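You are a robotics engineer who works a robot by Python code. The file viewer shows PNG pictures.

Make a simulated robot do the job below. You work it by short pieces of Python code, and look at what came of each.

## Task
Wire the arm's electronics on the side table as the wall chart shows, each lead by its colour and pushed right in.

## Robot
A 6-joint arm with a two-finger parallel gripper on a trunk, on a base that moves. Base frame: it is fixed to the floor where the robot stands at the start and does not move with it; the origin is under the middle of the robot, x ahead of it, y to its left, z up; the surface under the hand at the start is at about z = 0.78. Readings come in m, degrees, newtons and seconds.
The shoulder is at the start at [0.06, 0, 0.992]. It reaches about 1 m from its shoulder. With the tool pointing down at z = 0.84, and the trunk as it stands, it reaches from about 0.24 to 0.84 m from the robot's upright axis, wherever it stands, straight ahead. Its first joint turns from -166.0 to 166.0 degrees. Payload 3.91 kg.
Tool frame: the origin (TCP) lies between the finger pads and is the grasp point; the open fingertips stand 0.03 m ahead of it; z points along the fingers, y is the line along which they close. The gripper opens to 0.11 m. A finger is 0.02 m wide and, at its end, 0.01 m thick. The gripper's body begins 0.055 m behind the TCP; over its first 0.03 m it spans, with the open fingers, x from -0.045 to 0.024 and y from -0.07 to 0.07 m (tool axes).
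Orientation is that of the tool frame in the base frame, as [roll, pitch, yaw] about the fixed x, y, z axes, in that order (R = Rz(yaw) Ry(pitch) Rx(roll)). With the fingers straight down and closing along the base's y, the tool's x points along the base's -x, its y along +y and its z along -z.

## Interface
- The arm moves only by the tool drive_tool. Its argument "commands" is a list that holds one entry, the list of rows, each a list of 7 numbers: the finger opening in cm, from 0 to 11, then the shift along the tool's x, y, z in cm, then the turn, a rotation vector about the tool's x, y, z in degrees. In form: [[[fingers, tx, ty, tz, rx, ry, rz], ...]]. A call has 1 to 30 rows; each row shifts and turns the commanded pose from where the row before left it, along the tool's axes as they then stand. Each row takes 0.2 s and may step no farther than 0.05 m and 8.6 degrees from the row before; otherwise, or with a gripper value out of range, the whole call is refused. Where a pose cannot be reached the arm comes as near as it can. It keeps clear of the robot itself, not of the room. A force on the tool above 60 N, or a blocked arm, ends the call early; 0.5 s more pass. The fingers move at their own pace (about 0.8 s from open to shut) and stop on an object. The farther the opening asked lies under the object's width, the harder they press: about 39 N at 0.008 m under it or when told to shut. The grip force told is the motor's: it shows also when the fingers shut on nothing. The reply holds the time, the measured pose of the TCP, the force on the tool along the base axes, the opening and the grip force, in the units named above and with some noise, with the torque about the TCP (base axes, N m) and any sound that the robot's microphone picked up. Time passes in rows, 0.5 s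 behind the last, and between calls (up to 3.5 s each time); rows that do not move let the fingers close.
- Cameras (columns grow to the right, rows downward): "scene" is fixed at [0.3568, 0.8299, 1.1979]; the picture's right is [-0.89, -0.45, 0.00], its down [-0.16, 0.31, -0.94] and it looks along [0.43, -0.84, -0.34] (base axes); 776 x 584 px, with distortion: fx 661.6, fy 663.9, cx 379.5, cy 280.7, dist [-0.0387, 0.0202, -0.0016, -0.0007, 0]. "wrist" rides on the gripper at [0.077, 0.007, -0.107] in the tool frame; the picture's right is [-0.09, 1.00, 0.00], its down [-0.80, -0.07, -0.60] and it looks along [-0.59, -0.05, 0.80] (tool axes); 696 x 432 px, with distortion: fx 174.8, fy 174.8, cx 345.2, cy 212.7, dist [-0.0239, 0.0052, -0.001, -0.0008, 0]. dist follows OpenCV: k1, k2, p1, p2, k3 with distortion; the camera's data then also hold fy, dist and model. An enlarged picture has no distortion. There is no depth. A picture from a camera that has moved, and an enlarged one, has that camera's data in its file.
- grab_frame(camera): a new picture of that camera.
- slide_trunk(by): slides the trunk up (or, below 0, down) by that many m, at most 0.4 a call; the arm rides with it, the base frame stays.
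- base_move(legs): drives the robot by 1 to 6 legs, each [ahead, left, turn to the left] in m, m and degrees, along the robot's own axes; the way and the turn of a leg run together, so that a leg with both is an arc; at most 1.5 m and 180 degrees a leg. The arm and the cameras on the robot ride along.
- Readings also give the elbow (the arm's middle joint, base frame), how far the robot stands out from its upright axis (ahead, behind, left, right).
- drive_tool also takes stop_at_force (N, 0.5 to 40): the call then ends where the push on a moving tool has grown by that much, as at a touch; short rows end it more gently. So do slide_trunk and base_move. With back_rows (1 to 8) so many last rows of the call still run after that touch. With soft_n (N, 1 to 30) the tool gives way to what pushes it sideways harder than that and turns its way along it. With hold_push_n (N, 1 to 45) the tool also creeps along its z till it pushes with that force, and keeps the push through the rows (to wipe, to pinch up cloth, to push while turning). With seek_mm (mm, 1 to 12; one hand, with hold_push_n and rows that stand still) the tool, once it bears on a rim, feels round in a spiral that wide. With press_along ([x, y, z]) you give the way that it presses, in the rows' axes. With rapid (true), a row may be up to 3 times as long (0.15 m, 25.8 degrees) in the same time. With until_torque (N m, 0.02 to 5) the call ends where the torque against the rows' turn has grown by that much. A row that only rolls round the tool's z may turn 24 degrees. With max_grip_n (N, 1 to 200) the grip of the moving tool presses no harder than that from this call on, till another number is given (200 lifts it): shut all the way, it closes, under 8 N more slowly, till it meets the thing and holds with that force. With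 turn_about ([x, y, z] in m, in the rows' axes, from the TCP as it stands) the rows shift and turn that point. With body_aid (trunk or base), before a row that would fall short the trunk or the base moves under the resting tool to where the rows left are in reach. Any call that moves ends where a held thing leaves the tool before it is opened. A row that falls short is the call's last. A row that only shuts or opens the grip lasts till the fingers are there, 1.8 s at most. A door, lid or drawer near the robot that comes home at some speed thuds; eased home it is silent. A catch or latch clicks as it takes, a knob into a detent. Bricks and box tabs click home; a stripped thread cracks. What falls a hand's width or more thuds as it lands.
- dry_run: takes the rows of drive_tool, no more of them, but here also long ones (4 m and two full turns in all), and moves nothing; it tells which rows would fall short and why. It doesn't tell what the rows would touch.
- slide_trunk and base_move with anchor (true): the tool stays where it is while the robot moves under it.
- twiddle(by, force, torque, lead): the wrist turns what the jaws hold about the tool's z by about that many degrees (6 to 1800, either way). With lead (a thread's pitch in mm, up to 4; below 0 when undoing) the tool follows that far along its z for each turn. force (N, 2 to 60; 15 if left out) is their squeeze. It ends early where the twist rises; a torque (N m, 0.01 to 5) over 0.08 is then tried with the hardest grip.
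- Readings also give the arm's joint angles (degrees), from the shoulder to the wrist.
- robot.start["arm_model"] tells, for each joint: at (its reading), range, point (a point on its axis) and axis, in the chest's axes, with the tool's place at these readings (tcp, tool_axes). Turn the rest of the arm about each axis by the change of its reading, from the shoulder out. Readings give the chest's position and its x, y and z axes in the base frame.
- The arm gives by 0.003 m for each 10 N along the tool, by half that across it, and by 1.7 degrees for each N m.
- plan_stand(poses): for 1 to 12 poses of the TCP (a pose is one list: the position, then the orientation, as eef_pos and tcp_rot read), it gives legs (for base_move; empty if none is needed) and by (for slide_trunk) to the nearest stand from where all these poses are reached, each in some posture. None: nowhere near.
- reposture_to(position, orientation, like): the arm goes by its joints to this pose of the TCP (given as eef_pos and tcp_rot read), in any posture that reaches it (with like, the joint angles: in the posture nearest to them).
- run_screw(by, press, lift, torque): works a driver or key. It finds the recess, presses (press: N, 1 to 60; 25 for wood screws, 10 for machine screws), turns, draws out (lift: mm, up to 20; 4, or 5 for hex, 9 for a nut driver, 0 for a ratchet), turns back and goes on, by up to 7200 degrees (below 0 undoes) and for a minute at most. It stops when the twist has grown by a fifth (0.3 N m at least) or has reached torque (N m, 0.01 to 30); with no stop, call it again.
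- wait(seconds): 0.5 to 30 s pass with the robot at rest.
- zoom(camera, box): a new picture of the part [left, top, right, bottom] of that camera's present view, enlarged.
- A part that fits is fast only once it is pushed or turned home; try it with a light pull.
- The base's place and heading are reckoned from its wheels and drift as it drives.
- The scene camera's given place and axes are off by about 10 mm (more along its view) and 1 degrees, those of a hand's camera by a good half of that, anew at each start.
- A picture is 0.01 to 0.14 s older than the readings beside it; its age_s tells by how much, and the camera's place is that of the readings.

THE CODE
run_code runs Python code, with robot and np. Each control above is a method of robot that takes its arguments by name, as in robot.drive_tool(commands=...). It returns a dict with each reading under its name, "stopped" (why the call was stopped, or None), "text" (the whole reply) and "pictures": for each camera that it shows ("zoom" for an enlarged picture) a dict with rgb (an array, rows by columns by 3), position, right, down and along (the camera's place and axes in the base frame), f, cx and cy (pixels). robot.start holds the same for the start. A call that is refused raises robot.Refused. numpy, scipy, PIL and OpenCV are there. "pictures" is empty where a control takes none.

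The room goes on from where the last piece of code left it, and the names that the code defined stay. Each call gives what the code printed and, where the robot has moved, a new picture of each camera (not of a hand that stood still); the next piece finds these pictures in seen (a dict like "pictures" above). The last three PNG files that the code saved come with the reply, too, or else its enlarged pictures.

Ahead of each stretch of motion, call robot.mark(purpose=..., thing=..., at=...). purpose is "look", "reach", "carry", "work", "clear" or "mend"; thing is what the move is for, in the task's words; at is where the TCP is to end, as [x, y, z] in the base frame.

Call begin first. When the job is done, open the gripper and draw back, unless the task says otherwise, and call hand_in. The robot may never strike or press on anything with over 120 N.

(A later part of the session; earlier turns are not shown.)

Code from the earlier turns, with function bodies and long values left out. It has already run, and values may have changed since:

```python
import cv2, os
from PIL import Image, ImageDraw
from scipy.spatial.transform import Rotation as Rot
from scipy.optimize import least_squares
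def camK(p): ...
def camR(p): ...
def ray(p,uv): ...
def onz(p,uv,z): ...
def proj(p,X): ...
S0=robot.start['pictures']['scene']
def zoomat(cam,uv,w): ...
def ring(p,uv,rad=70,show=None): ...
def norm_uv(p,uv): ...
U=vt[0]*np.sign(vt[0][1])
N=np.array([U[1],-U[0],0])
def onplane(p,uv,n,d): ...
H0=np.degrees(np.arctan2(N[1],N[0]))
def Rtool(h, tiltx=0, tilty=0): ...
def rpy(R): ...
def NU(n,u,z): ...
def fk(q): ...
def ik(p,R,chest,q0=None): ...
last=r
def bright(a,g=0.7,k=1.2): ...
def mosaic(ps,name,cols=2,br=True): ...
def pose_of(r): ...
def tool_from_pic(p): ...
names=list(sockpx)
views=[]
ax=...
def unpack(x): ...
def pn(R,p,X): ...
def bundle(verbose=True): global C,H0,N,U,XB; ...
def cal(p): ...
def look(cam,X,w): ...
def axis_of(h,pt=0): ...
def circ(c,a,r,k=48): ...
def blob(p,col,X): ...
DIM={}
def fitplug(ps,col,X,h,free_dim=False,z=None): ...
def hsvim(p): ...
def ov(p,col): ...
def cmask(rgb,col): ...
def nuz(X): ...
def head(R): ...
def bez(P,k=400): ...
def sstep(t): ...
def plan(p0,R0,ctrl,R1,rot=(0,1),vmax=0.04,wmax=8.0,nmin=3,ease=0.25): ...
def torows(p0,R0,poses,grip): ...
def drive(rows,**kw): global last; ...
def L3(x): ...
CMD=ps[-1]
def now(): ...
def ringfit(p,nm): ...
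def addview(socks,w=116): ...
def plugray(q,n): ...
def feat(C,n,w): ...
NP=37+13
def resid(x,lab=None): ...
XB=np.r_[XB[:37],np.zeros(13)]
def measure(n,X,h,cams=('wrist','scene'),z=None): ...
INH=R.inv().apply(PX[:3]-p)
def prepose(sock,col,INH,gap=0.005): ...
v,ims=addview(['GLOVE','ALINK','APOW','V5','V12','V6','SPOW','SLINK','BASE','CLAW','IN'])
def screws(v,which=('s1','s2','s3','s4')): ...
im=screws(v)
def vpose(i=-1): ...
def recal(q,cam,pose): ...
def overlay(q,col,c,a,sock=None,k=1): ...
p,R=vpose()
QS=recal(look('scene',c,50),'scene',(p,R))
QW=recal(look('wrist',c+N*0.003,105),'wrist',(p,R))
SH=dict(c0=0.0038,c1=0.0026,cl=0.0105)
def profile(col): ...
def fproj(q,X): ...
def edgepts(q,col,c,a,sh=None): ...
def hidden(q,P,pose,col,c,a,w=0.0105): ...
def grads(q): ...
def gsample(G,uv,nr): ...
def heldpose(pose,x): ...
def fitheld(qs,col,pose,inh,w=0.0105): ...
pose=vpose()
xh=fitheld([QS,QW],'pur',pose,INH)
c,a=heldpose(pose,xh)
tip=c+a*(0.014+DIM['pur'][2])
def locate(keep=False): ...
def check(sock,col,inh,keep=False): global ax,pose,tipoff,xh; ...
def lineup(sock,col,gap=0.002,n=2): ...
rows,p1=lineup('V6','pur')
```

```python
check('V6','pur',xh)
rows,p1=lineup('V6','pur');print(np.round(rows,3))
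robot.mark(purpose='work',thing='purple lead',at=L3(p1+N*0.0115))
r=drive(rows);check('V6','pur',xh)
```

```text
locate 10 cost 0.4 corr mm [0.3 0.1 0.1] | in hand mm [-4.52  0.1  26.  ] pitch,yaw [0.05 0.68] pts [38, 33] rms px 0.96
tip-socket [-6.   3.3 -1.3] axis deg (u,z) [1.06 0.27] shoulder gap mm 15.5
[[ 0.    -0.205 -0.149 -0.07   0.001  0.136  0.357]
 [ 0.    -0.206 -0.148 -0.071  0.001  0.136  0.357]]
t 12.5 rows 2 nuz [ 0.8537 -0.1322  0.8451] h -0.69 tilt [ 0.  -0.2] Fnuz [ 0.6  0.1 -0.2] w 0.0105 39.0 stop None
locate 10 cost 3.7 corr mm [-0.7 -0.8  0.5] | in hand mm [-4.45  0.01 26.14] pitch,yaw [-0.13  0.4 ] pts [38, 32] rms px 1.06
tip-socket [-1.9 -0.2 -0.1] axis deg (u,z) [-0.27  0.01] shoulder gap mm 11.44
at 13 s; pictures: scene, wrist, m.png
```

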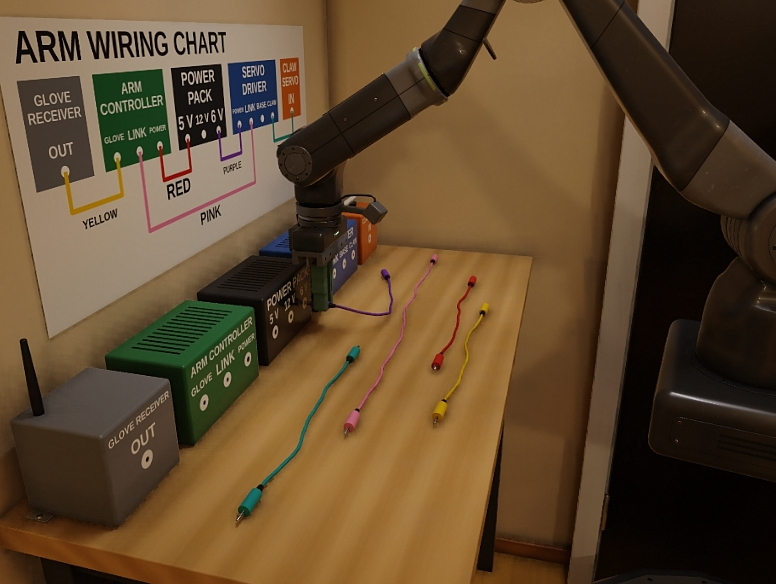

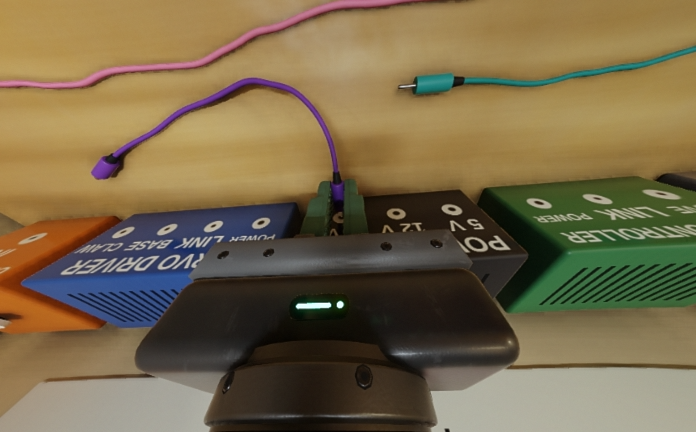

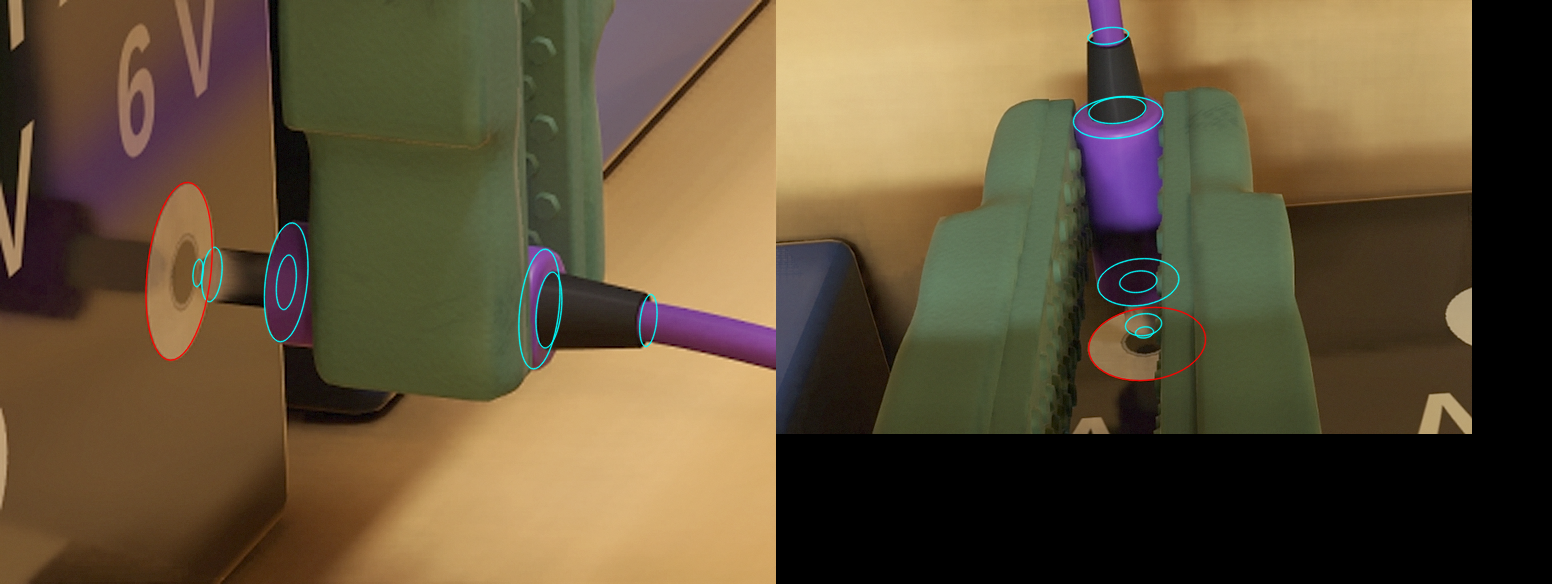

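```python
def extra(r):
    std=('time_s','eef_pos','tcp_rot','ft_force','width','gripper_force','joint','elbow','trunk','robot x','stands','chest','pictures')
    print('   ',' ; '.join(l for l in r['text'].split('\n') if not l.startswith(std)))
def push(sock,col,over=0.0025,F=25):
    p,R=pose;d=DIM[col][2]-tipoff@N+over;lat=-(tipoff-N*(tipoff@N))
    n=int(np.ceil((d-0.001)/0.0028));steps=[lat+N*0.001]+[N*(d-0.001)/n]*n
    r=drive([[0]+[float(x) for x in R.inv().apply(s)*100]+[0,0,0] for s in steps],stop_at_force=F);extra(r);return r
r=push('V6','pur');check('V6','pur',xh)
```

```text
t 14.1 rows 6 nuz [ 0.8633 -0.132   0.8462] h -0.59 tilt [-0.1  0.6] Fnuz [-9.1  2.3  0.5] w 0.0105 38.9 stop None
    wrist_torque: [-0.01, 0.23, 0.06] ; heard: snap
locate 10 cost 3.3 corr mm [ 1.1  0.3 -0.2] | in hand mm [-4.31 -0.23 26.17] pitch,yaw [-0.81 -0.26] pts [27, 27] rms px 1.27
tip-socket [ 8.3 -0.6 -0.3] axis deg (u,z) [-0.83 -1.29] shoulder gap mm 1.24
at 14 s; pictures: scene, wrist, m.png
```

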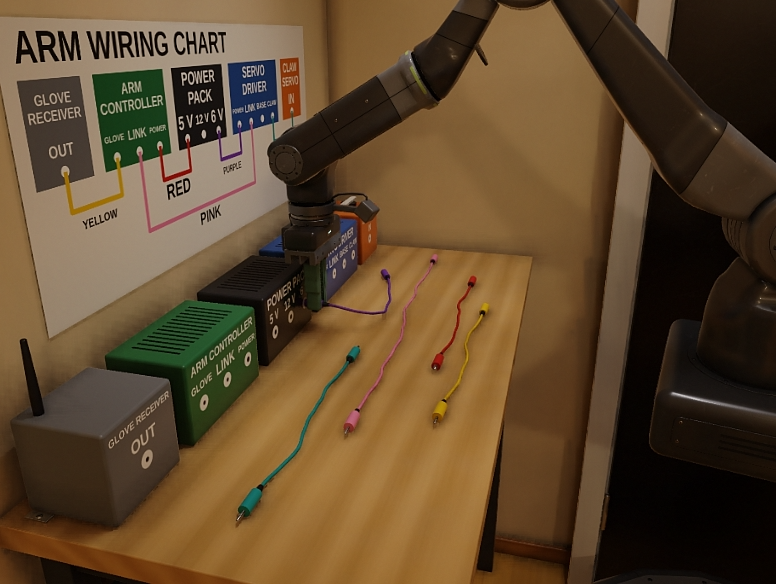

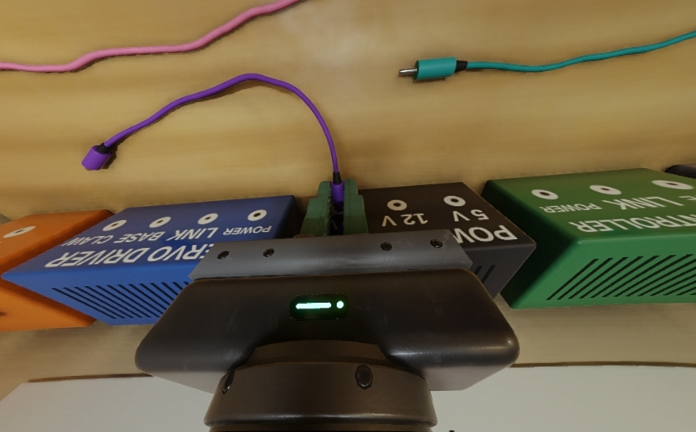

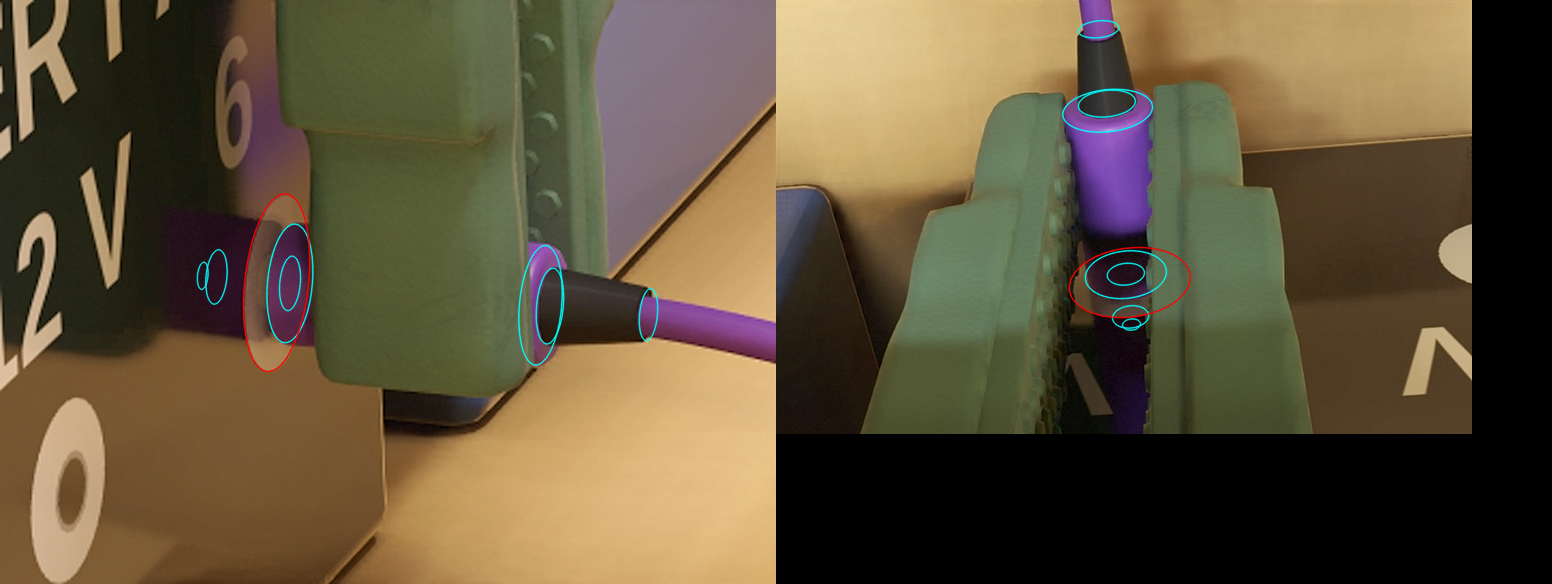

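```python
def along(d,n=2,grip=0):
    s=pose[1].inv().apply(N*d/n)*100;return [[grip]+[float(x) for x in s]+[0,0,0]]*n
print(last['chest position'],last['chest axes'])
r=drive(along(0.003),stop_at_force=15);extra(r);print(last['chest position'],last['chest axes']);check('V6','pur',xh)
q=look('scene',C['sock']['V6'],30);Image.fromarray(bright(q['rgb'],.6,1.4)).save('s.png')
```

```text
[0.2134, -0.051, 0.9918] [[1.0, -0.0003, -0.0009], [0.0003, 1.0, -0.0005], [0.0009, 0.0005, 1.0]]
t 14.8 rows 2 nuz [ 0.8648 -0.1321  0.8451] h -0.59 tilt [-0.2  0.7] Fnuz [-12.1   3.3   1.3] w 0.0105 39.1 stop None
    wrist_torque: [0.02, 0.25, 0.06]
[0.2132, -0.051, 0.9918] [[1.0, -0.0001, -0.0005], [0.0001, 1.0, -0.0005], [0.0005, 0.0005, 1.0]]
locate 10 cost 1.2 corr mm [-0.6  0.5 -0.4] | in hand mm [-4.58 -0.06 24.21] pitch,yaw [5.22 0.09] pts [22, 26] rms px 1.24
tip-socket [ 9.7 -0.3  4.1] axis deg (u,z) [-0.46  4.63] shoulder gap mm -0.16
at 15 s; pictures: scene, wrist, m.png, s.png
```

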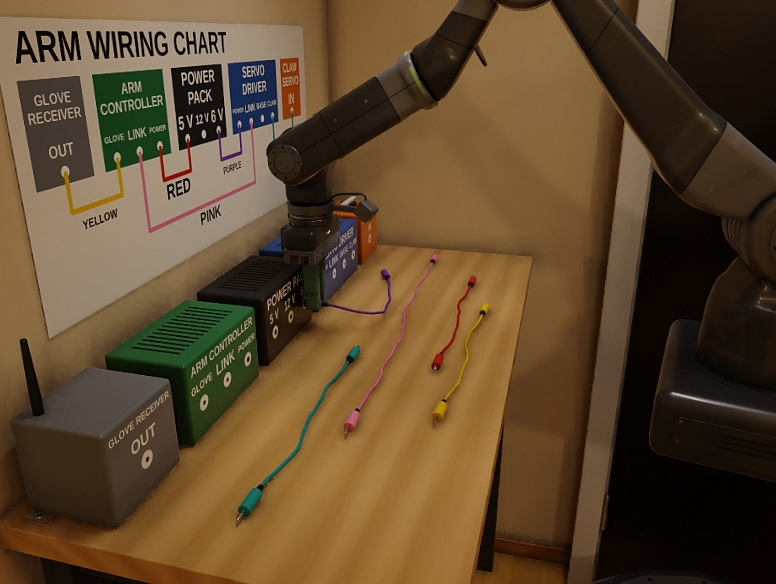

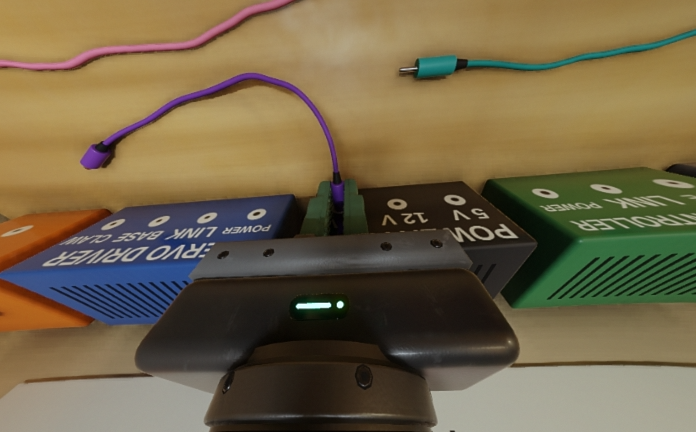

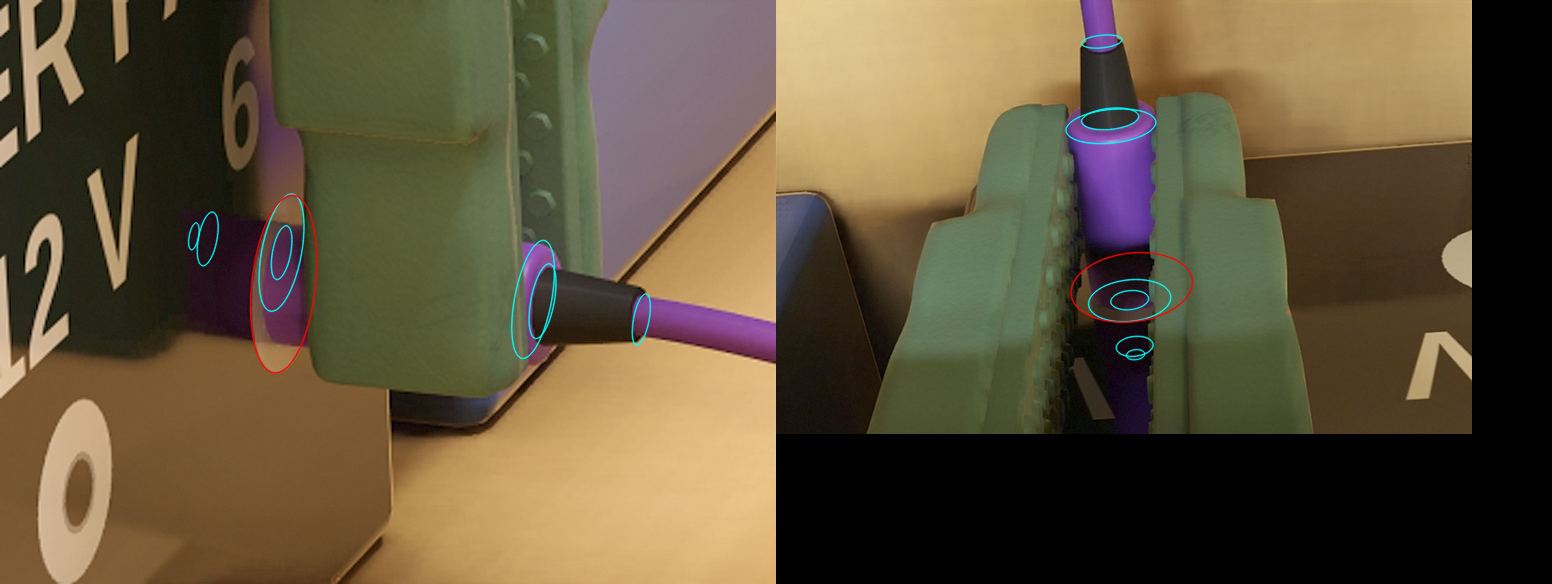

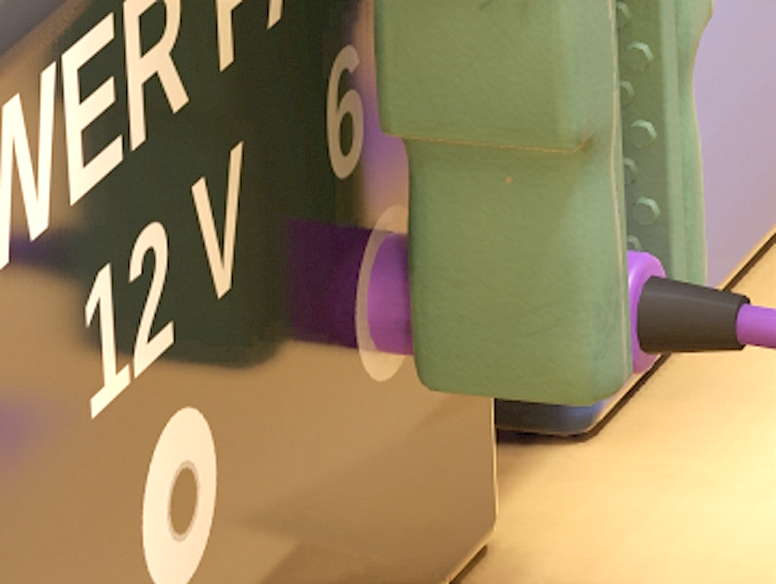

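```python
xh=np.array([-0.00435,0,0.02615,0,0])
def seat(sock,col,show=True):
    global pose
    pose=locate();c,a=heldpose(pose,xh);g=c+a*0.014-C['sock'][sock];print('shoulder-socket mm',nuz(g)*1e3)
    if show:
        ws=50*0.98/((c-C['sp'])@C['sR'].as_matrix()[:,2])
        mosaic([dict(rgb=bright(look('scene',c+N*0.005,ws)['rgb'],.6,1.3)),dict(rgb=bright(look('wrist',c+N*0.003,105)['rgb'],.6,1.3))],'m.png',br=False)
    return -g@N
seat('V6','pur',False)
r=drive(along(-0.0066,2)+[[0]*7]*2);extra(r);seat('V6','pur')
```

```text
locate 10 cost 1.2 corr mm [-0.6  0.5 -0.4] | shoulder-socket mm [-0.  -0.2  0.1]
t 15.7 rows 4 nuz [ 0.8645 -0.1321  0.8449] h -0.39 tilt [-0.3 -0. ] Fnuz [ 0.7  3.4 -1.5] w 0.0105 38.8 stop None
    mean force: [-0.56, 3.69, -1.04] ; wrist_torque: [0.07, 0.02, 0.08]
locate 10 cost 3.8 corr mm [ 1.7 -0.1  0.8] | shoulder-socket mm [-0.  -0.2  0. ]
at 16 s; pictures: scene, wrist, m.png
```

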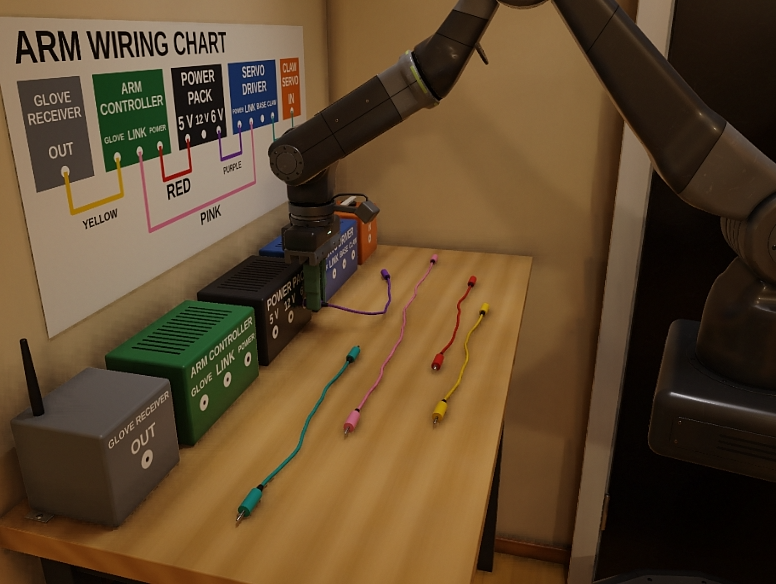

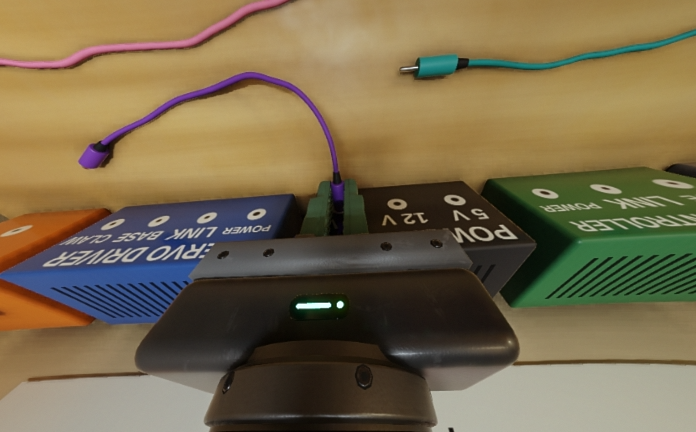

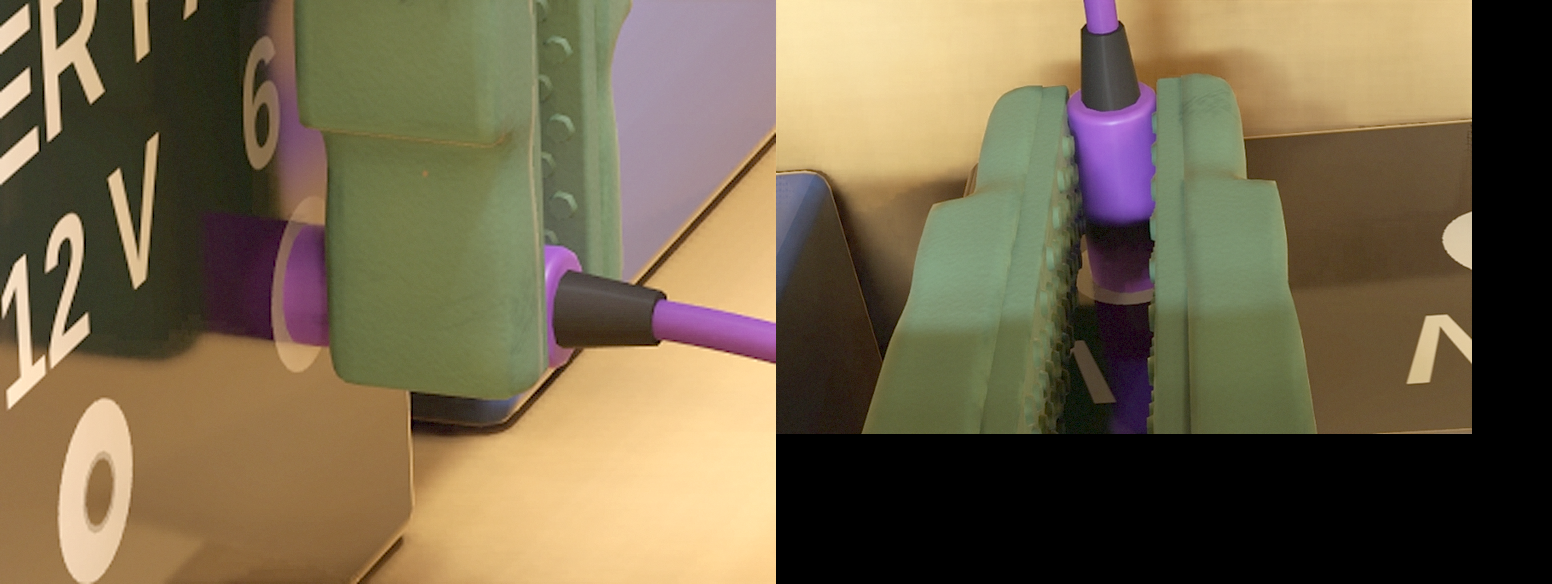

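```python
r=drive(along(-0.0018,1));extra(r);seat('V6','pur',False)
ZT=C['z']-0.04;ZP=ZT+0.006
Sc=cal(S0);PX,qs=measure('pur2',onz(Sc,(385,273),ZP),H0-60);mosaic(qs,'m.png')
```

```text
t 16.1 rows 1 nuz [ 0.8643 -0.1321  0.8447] h -0.49 tilt [-0.1 -0.4] Fnuz [ 7.   2.4 -2.4] w 0.0105 38.9 stop None
    wrist_torque: [0.09, -0.14, 0.05]
locate 10 cost 0.6 corr mm [0.5 0.3 0.2] | shoulder-socket mm [-0.  -0.2  0. ]
pur2 [ 0.8206 -0.3752  0.7864] h -63.4 rms 0.38
at 16 s; pictures: scene, wrist, m.png
```

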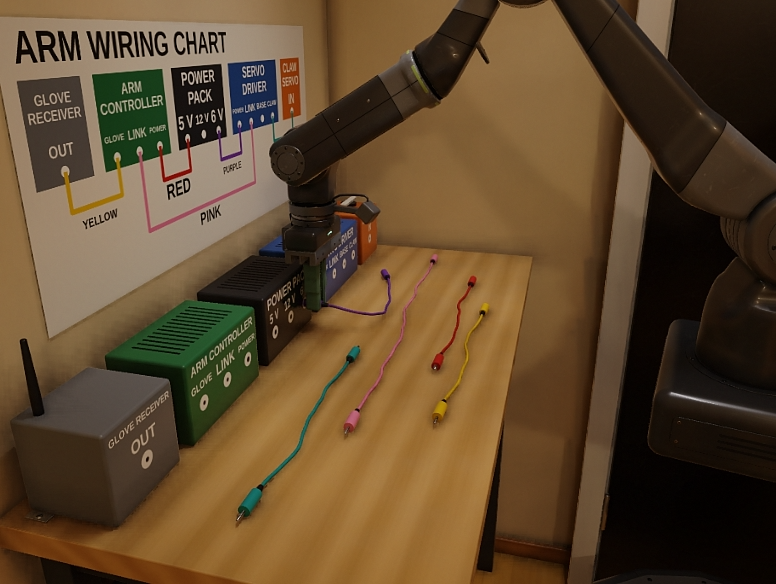

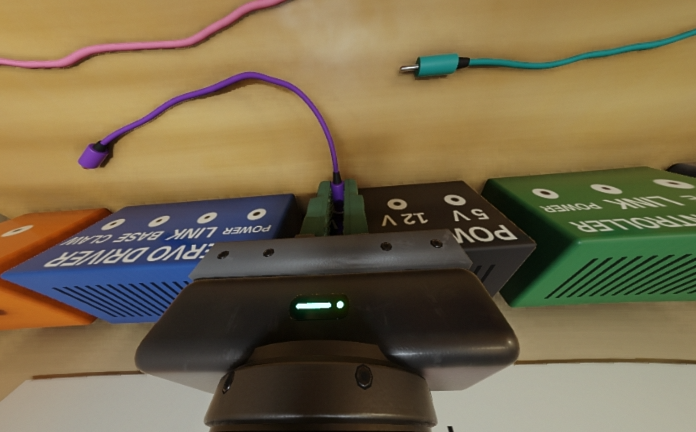

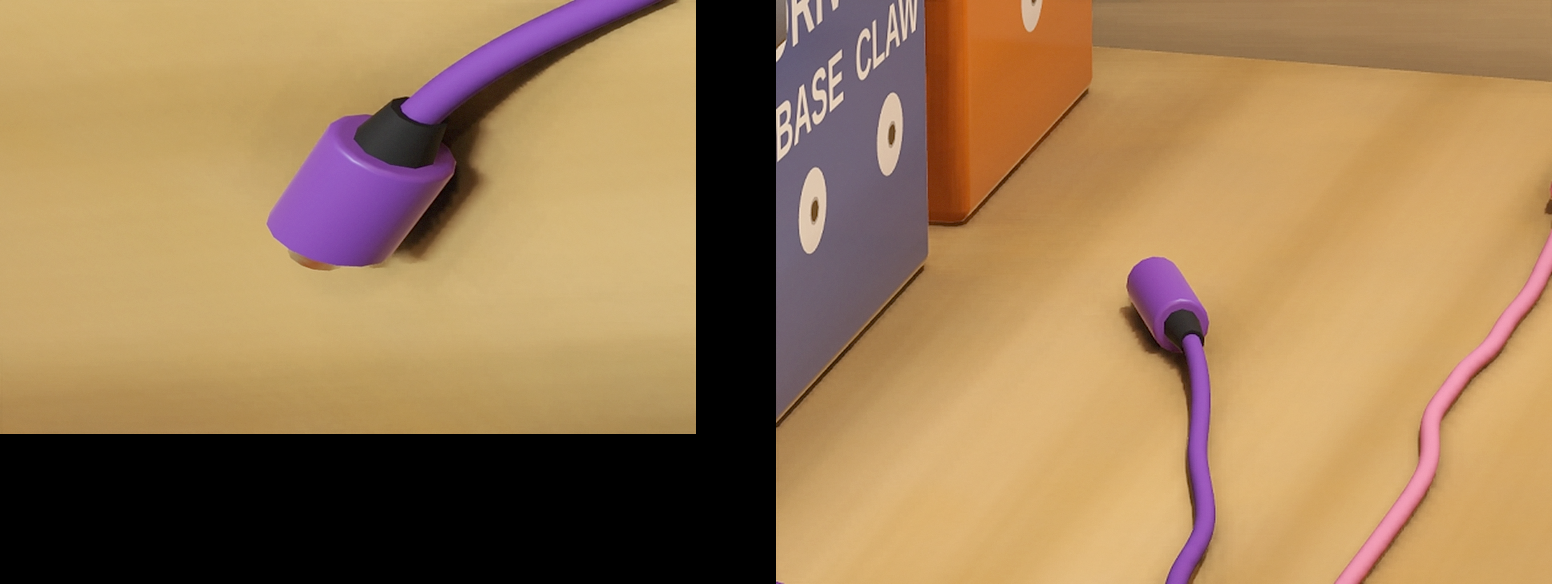

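```python
BACK=0.004
def gripat(PX,shift=0):
    a=axis_of(PX[3]);s=np.array([-a[1],a[0],0]);s*=-np.sign(s@N)
    t=PX[:3]-a*BACK+s*shift;t[2]=ZT+0.0312;return t
def leave_to(thing_old,thing,PX,p,R,shift=0,op=2.8,lift=0.05,mid=None):
    t=gripat(PX,shift);hv=t+[0,0,0.02]
    ctrl=[p+[0,0,lift],p+[0,0,lift]-N*0.01]+([] if mid is None else mid)+[hv+[0,0,0.06],hv+[0,0,0.03],hv]
    ps=plan(p,R,ctrl,Rtool(PX[3]),rot=(0.06,0.95))
    rows=torows(p,R,ps,op)
    d=robot.dry_run(commands=[rows])['text']
    assert d.startswith('every row'),d
    robot.mark(purpose='clear',thing=thing_old,at=L3(p));drive([[2.8,0,0,0,0,0,0]])
    robot.mark(purpose='reach',thing=thing,at=L3(t));r=drive(rows);extra(r);print('aim',nuz(hv));return r
r=leave_to('purple lead','purple lead',PX,pose[0]-N*0.0029,Rtool(H0-0.65),shift=0.002)
pose=locate(True);print(nuz(pose[0]))
def remeasure(n,PX,cams=('wrist','scene')):
    qs=[recal(look(c,PX[:3],116 if c=='wrist' else 70),c,pose) for c in cams]
    x,e=fitplug(qs,n[:3],PX[:3],PX[3],z=ZP if len(cams)<2 else None);print(n,nuz(x[:3]),'h',round(x[3]-H0,1),'rms',round(e,2))
    mosaic([overlay(q,n[:3],x[:3],axis_of(x[3])) for q in qs],'m.png',br=False);return x
PX=remeasure('pur2',PX)
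```

```text
t 17.4 rows 1 nuz [ 0.8625 -0.1324  0.8453] h -0.39 tilt [-0.1 -0.4] Fnuz [ 0.2 -0.1  0.8] w 0.0276 0.0 stop None
t 21.0 rows 13 nuz [ 0.8171 -0.3722  0.8299] h -62.99 tilt [-0.   0.1] Fnuz [ 1.  -0.2 -0.1] w 0.0276 0.1 stop None
    wrist_torque: [0.01, -0.01, -0.01]
aim [ 0.817  -0.3725  0.8305]
locate 2 cost 5.5 corr mm [2.  0.8 0.6] | [ 0.8179 -0.3712  0.8295]
pur2 [ 0.8211 -0.376   0.7856] h -63.7 rms 0.43
at 21 s; pictures: scene, wrist, m.png
```

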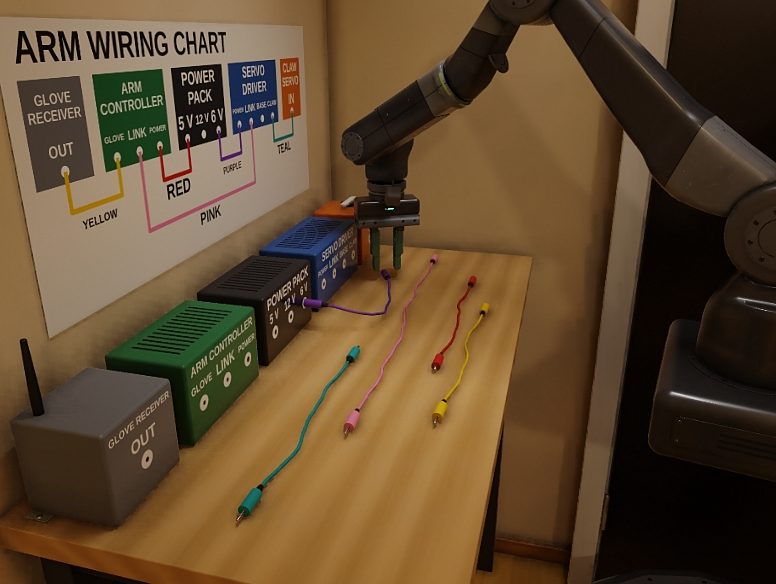

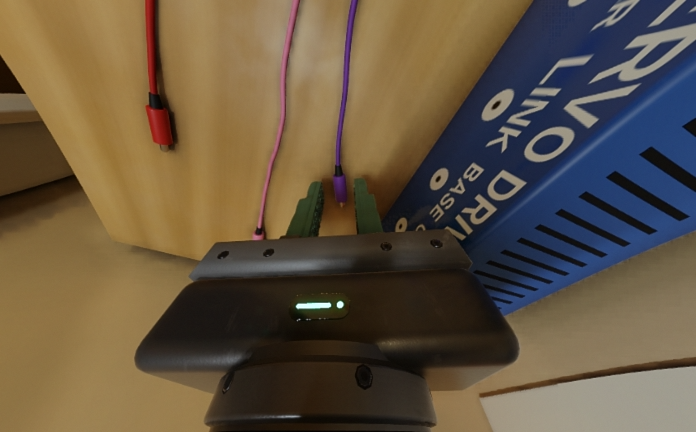

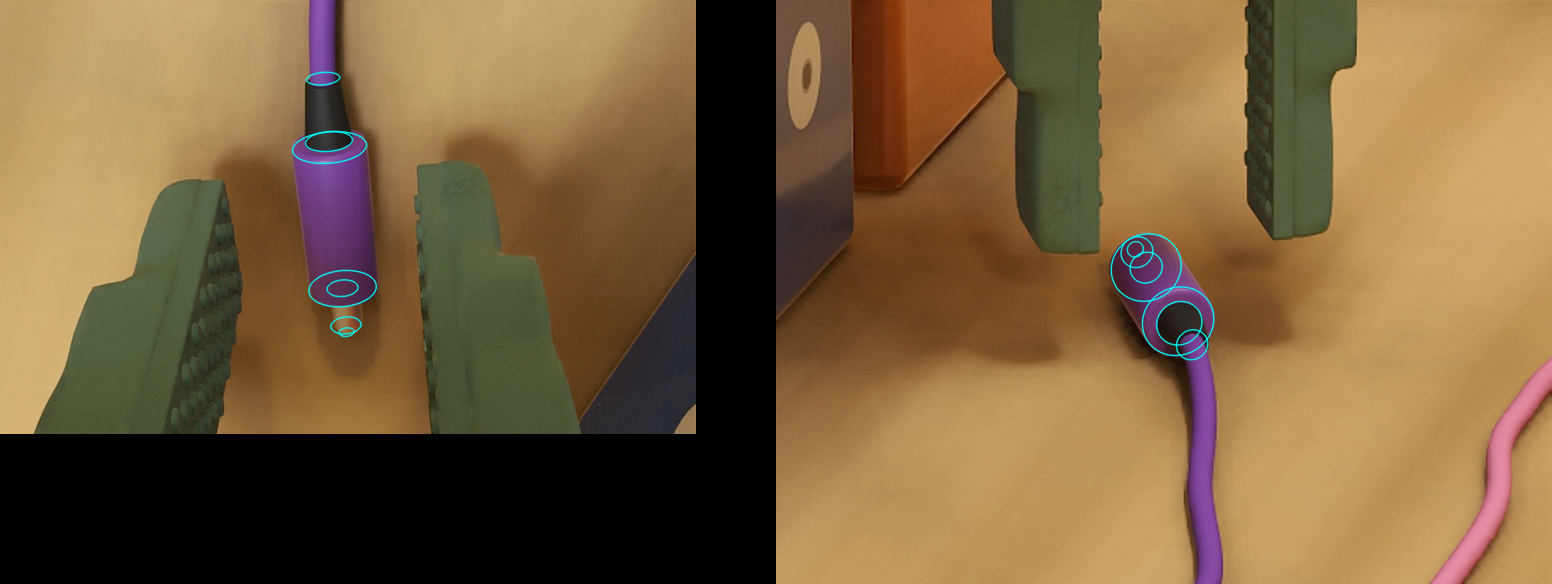

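```python
screws(views[-1]);bundle(False);pose=vpose()
def grasp(thing,PX,shift=0,op=2.8):
    global INH,CMD
    p,R=pose;t=gripat(PX,shift);ps=plan(p,R,[t],Rtool(PX[3]),vmax=0.03)
    robot.mark(purpose='reach',thing=thing,at=L3(t))
    r=drive(torows(p,R,ps,op)+[[0]*7]);extra(r);CMD=ps[-1]
    INH=np.array([-BACK,0,t[2]-ZP]);assert 0.009<r['width']<0.0125 and r['stopped'] is None
def carry(thing,sock,col,mid=None,rot=(0.08,0.92),vmax=0.035):
    p,R=CMD;pg,Rg=prepose(sock,col,INH,gap=0.005);Rg=Rtool(H0-0.3)
    ps=plan(p,R,[p+[0,0,0.045]]+([] if mid is None else mid)+[pg-N*0.05+[0,0,0.012],pg-N*0.025,pg],Rg,rot=rot,vmax=vmax)
    rows=torows(p,R,ps,0);d=robot.dry_run(commands=[rows])['text'];assert d.startswith('every row'),d
    robot.mark(purpose='carry',thing=thing,at=L3(pg));r=drive(rows);extra(r);check(sock,col,INH,True)
grasp('purple lead',PX,0.002);carry('purple lead','SPOW','pur')
```

```text
s1 [-8.3 -1.8] 0.83; s2 [-7.2 -2.1] 0.75; s3 [-8.5 -1.9] 0.74; s4 [-8.5 -1.3] 0.74; 
cost 29.2 big [('wfpmp', array([-1.7, -2.7]))]
scene [14.665  -5.2006  0.1034] [ 0.1971 -0.1858 -0.4411] sd [1.3568 1.2906 1.1163]
wrist [ 1.6874  5.3356 -6.9891] [-0.0227 -0.165  -0.4035] sd [0.2544 0.1648 0.5707] [0.0488 0.0778 0.0785]
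h,d,z 11.107718226381785 0.8827610155729404 0.8192226446837341 sd 0.07867679049179892 [0.3053 0.5869] hw,tip 0.009801229013780324 0.030070239930328892
t 22.8 rows 5 nuz [ 0.8208 -0.3713  0.8116] h -63.71 tilt [0.  0.2] Fnuz [-0.2  0.2  1.3] w 0.0107 39.1 stop None
    wrist_torque: [0.03, -0.01, 0.0]
t 25.8 rows 13 nuz [ 0.8522 -0.2151  0.8477] h -0.61 tilt [-0.2  0.1] Fnuz [ 0.1 -0.5  0. ] w 0.0107 38.6 stop None
    wrist_torque: [0.01, 0.0, 0.0]
locate 7 cost 1.2 corr mm [ 0.1  0.7 -0.6] | in hand mm [-3.13  0.06 25.66] pitch,yaw [ 0.74 -0.3 ] pts [46, 32] rms px 0.69
tip-socket [-5.3 -1.4  1.7] axis deg (u,z) [-0.97  0.78] shoulder gap mm 14.8
at 26 s; pictures: scene, wrist, m.png
```

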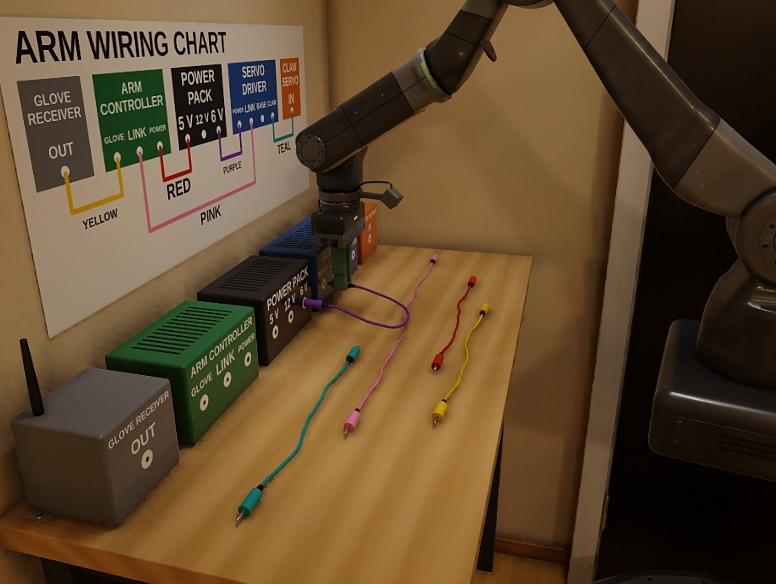

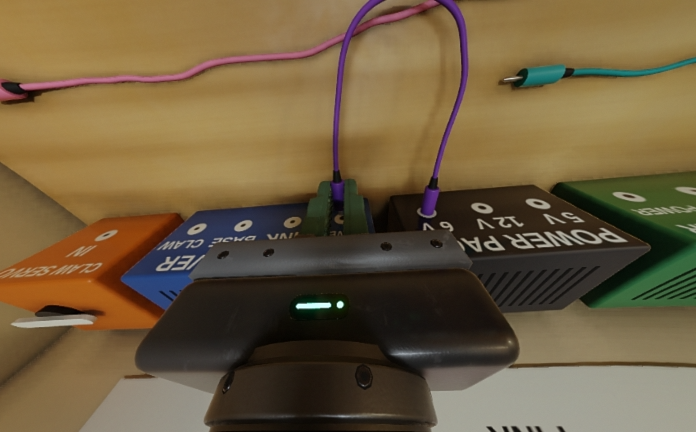

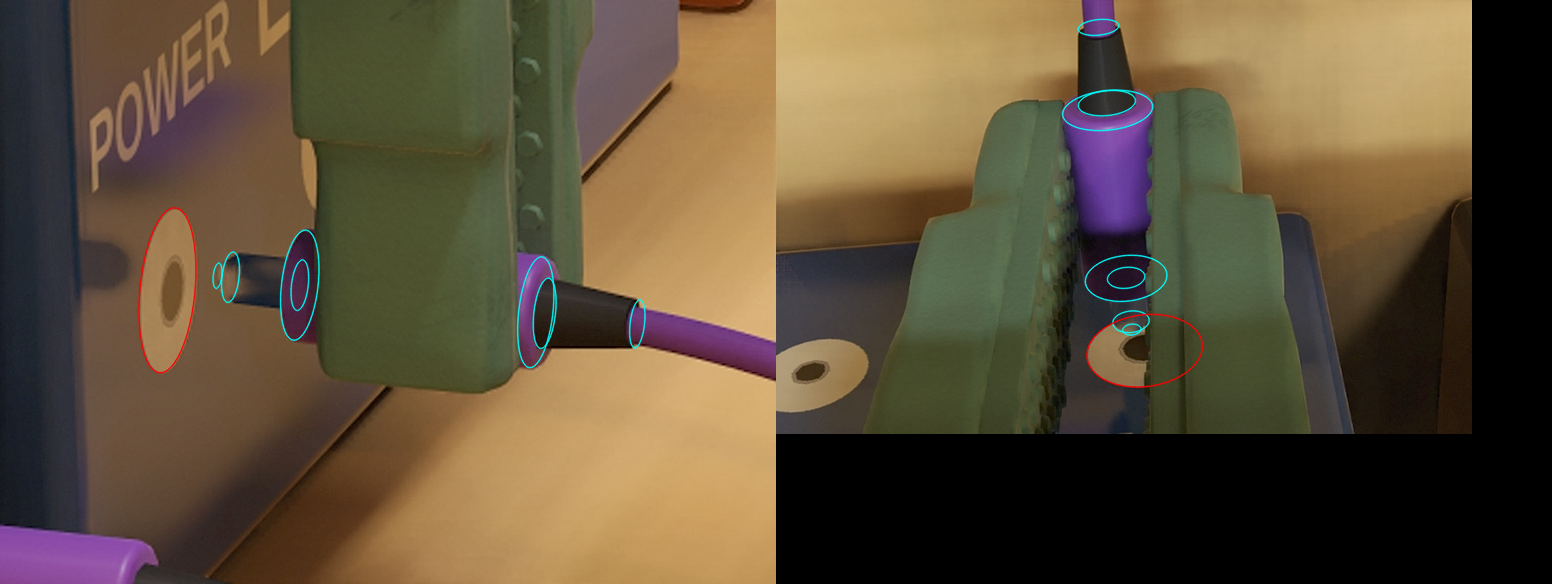

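```python
def insert(thing,sock,col,over=0.0065):
    global CMD,xh
    rows,p1=lineup(sock,col)
    robot.mark(purpose='work',thing=thing,at=L3(p1+N*(0.002+DIM[col][2])))
    r=drive(rows);check(sock,col,xh)
    lat=tipoff-N*(tipoff@N)
    if np.linalg.norm(lat)>0.0012: print('NOT ALIGNED');return
    CMD=(pose[0]-lat+N*(DIM[col][2]-tipoff@N+over),pose[1])
    r=push(sock,col,over);return seat(sock,col)
g=insert('purple lead','SPOW','pur')
```

```text
t 26.5 rows 2 nuz [ 0.8555 -0.2136  0.8444] h 0.19 tilt [0.  0.6] Fnuz [0.4 1.1 0.1] w 0.0107 39.0 stop None
locate 7 cost 1.3 corr mm [0.  0.6 0.1] | in hand mm [-2.86  0.21 25.14] pitch,yaw [ 0.85 -0.04] pts [46, 32] rms px 0.59
tip-socket [-2.1  0.3 -0.4] axis deg (u,z) [0.11 0.33] shoulder gap mm 11.62
t 28.4 rows 8 nuz [ 0.8671 -0.215   0.8456] h 0.19 tilt [-0.1  1.6] Fnuz [-18.6  -0.6   3.8] w 0.0107 38.7 stop None
    wrist_torque: [-0.11, 0.29, -0.02] ; heard: snap
locate 7 cost 1.0 corr mm [-0.3  0.1  0.7] | shoulder-socket mm [-0.2  0.2  0.6]
at 28 s; pictures: scene, wrist, m.png
```

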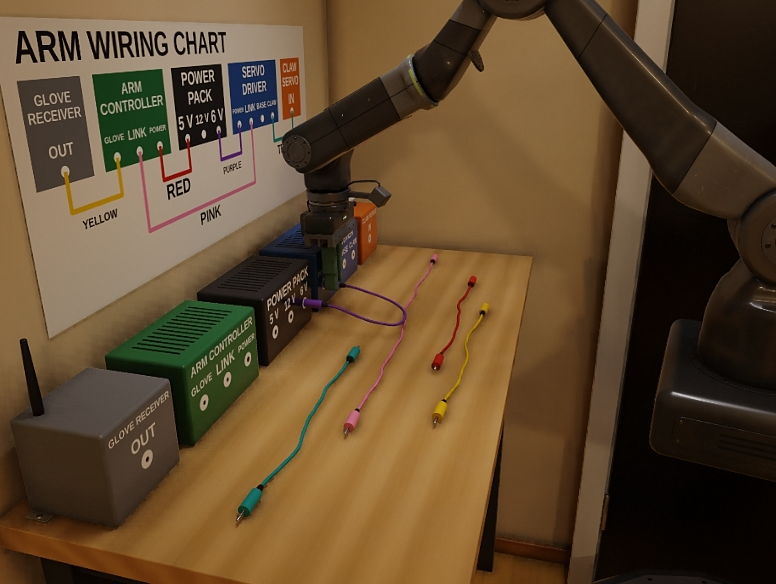

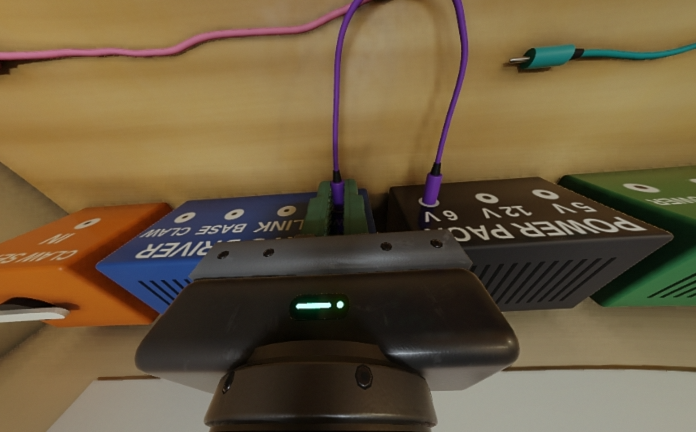

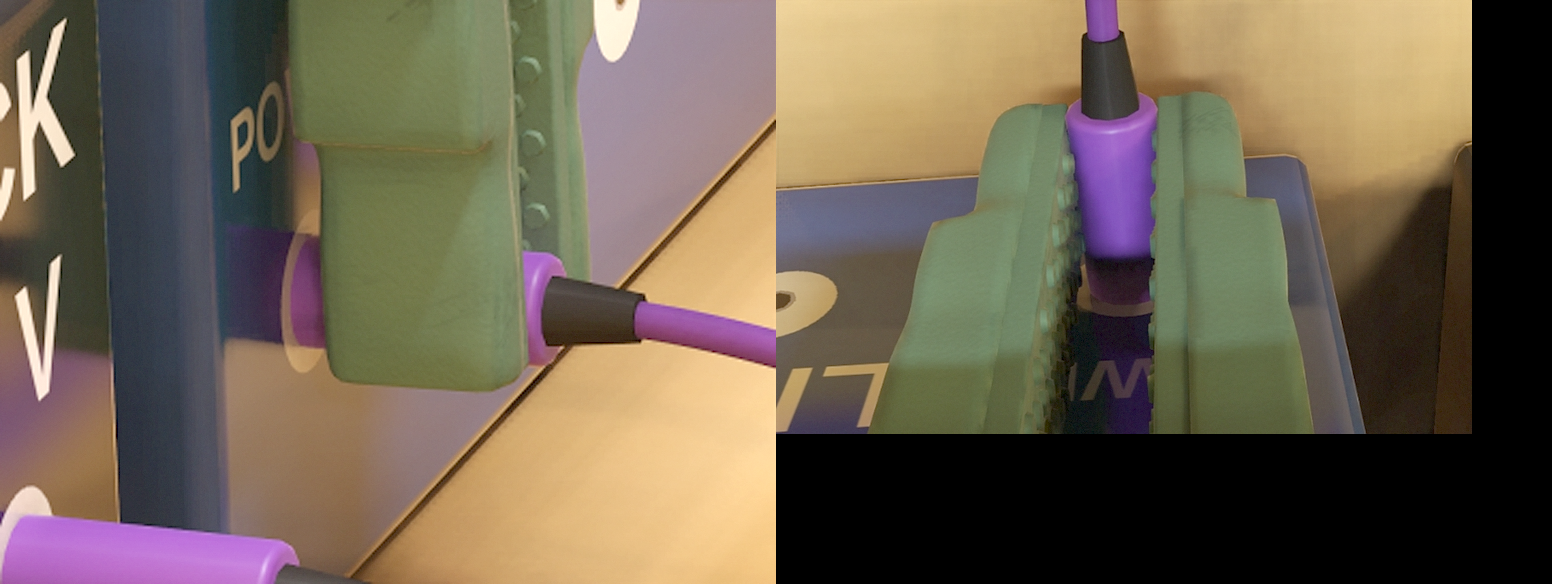

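```python
def tug(sock,col,d=0.008):
    global CMD
    r=drive(along(-d,2));extra(r);CMD=(CMD[0]-N*d,CMD[1]);return seat(sock,col,False)
tug('SPOW','pur')
PX,qs=measure('teal2',NU(0.781,-0.048,ZP),H0-90)
def topview(name='t.png',z=None):
    q=cal(robot.zoom(camera='scene',box=[110,200,620,584])['pictures']['zoom']);s=0.001
    uu,nn=np.meshgrid(np.arange(0.38,-0.62,-s),np.arange(0.92,0.53,-s));X=nn[...,None]*N+uu[...,None]*U+[0,0,ZT+0.003 if z is None else z]
    uv=fproj(q,X.reshape(-1,3)).reshape(*uu.shape,2).astype(np.float32);im=bright(cv2.remap(q['rgb'],uv[...,0],uv[...,1],cv2.INTER_LINEAR))
    for u in np.arange(0.3,-0.61,-0.1): x=int((0.38-u)/s);cv2.line(im,(x,0),(x,400),(255,255,255),1);cv2.putText(im,f'{u:.1f}',(x+2,385),0,0.4,(255,255,255))
    for n in (0.6,0.7,0.8): y=int((0.92-n)/s);cv2.line(im,(0,y),(1000,y),(255,255,255),1);cv2.putText(im,f'{n:.1f}',(2,y-2),0,0.4,(255,255,255))
    Image.fromarray(im).save(name);return im
topview()
print(nuz(onz(cal(S0),(532,256),ZT)))
```

```text
t 29.2 rows 2 nuz [ 0.8667 -0.215   0.8452] h 0.39 tilt [0.1 0.5] Fnuz [ 3.4 -1.2 -0.4] w 0.0107 38.7 stop None
    wrist_torque: [-0.02, -0.06, -0.01]
locate 7 cost 1.8 corr mm [-0.   0.4 -0.2] | shoulder-socket mm [-0.2  0.2  0.5]
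teal2 [ 0.7796 -0.0461  0.7856] h -89.6 rms 0.29
[ 0.5661 -0.5726  0.7793]
at 29 s; pictures: scene, wrist, t.png
```

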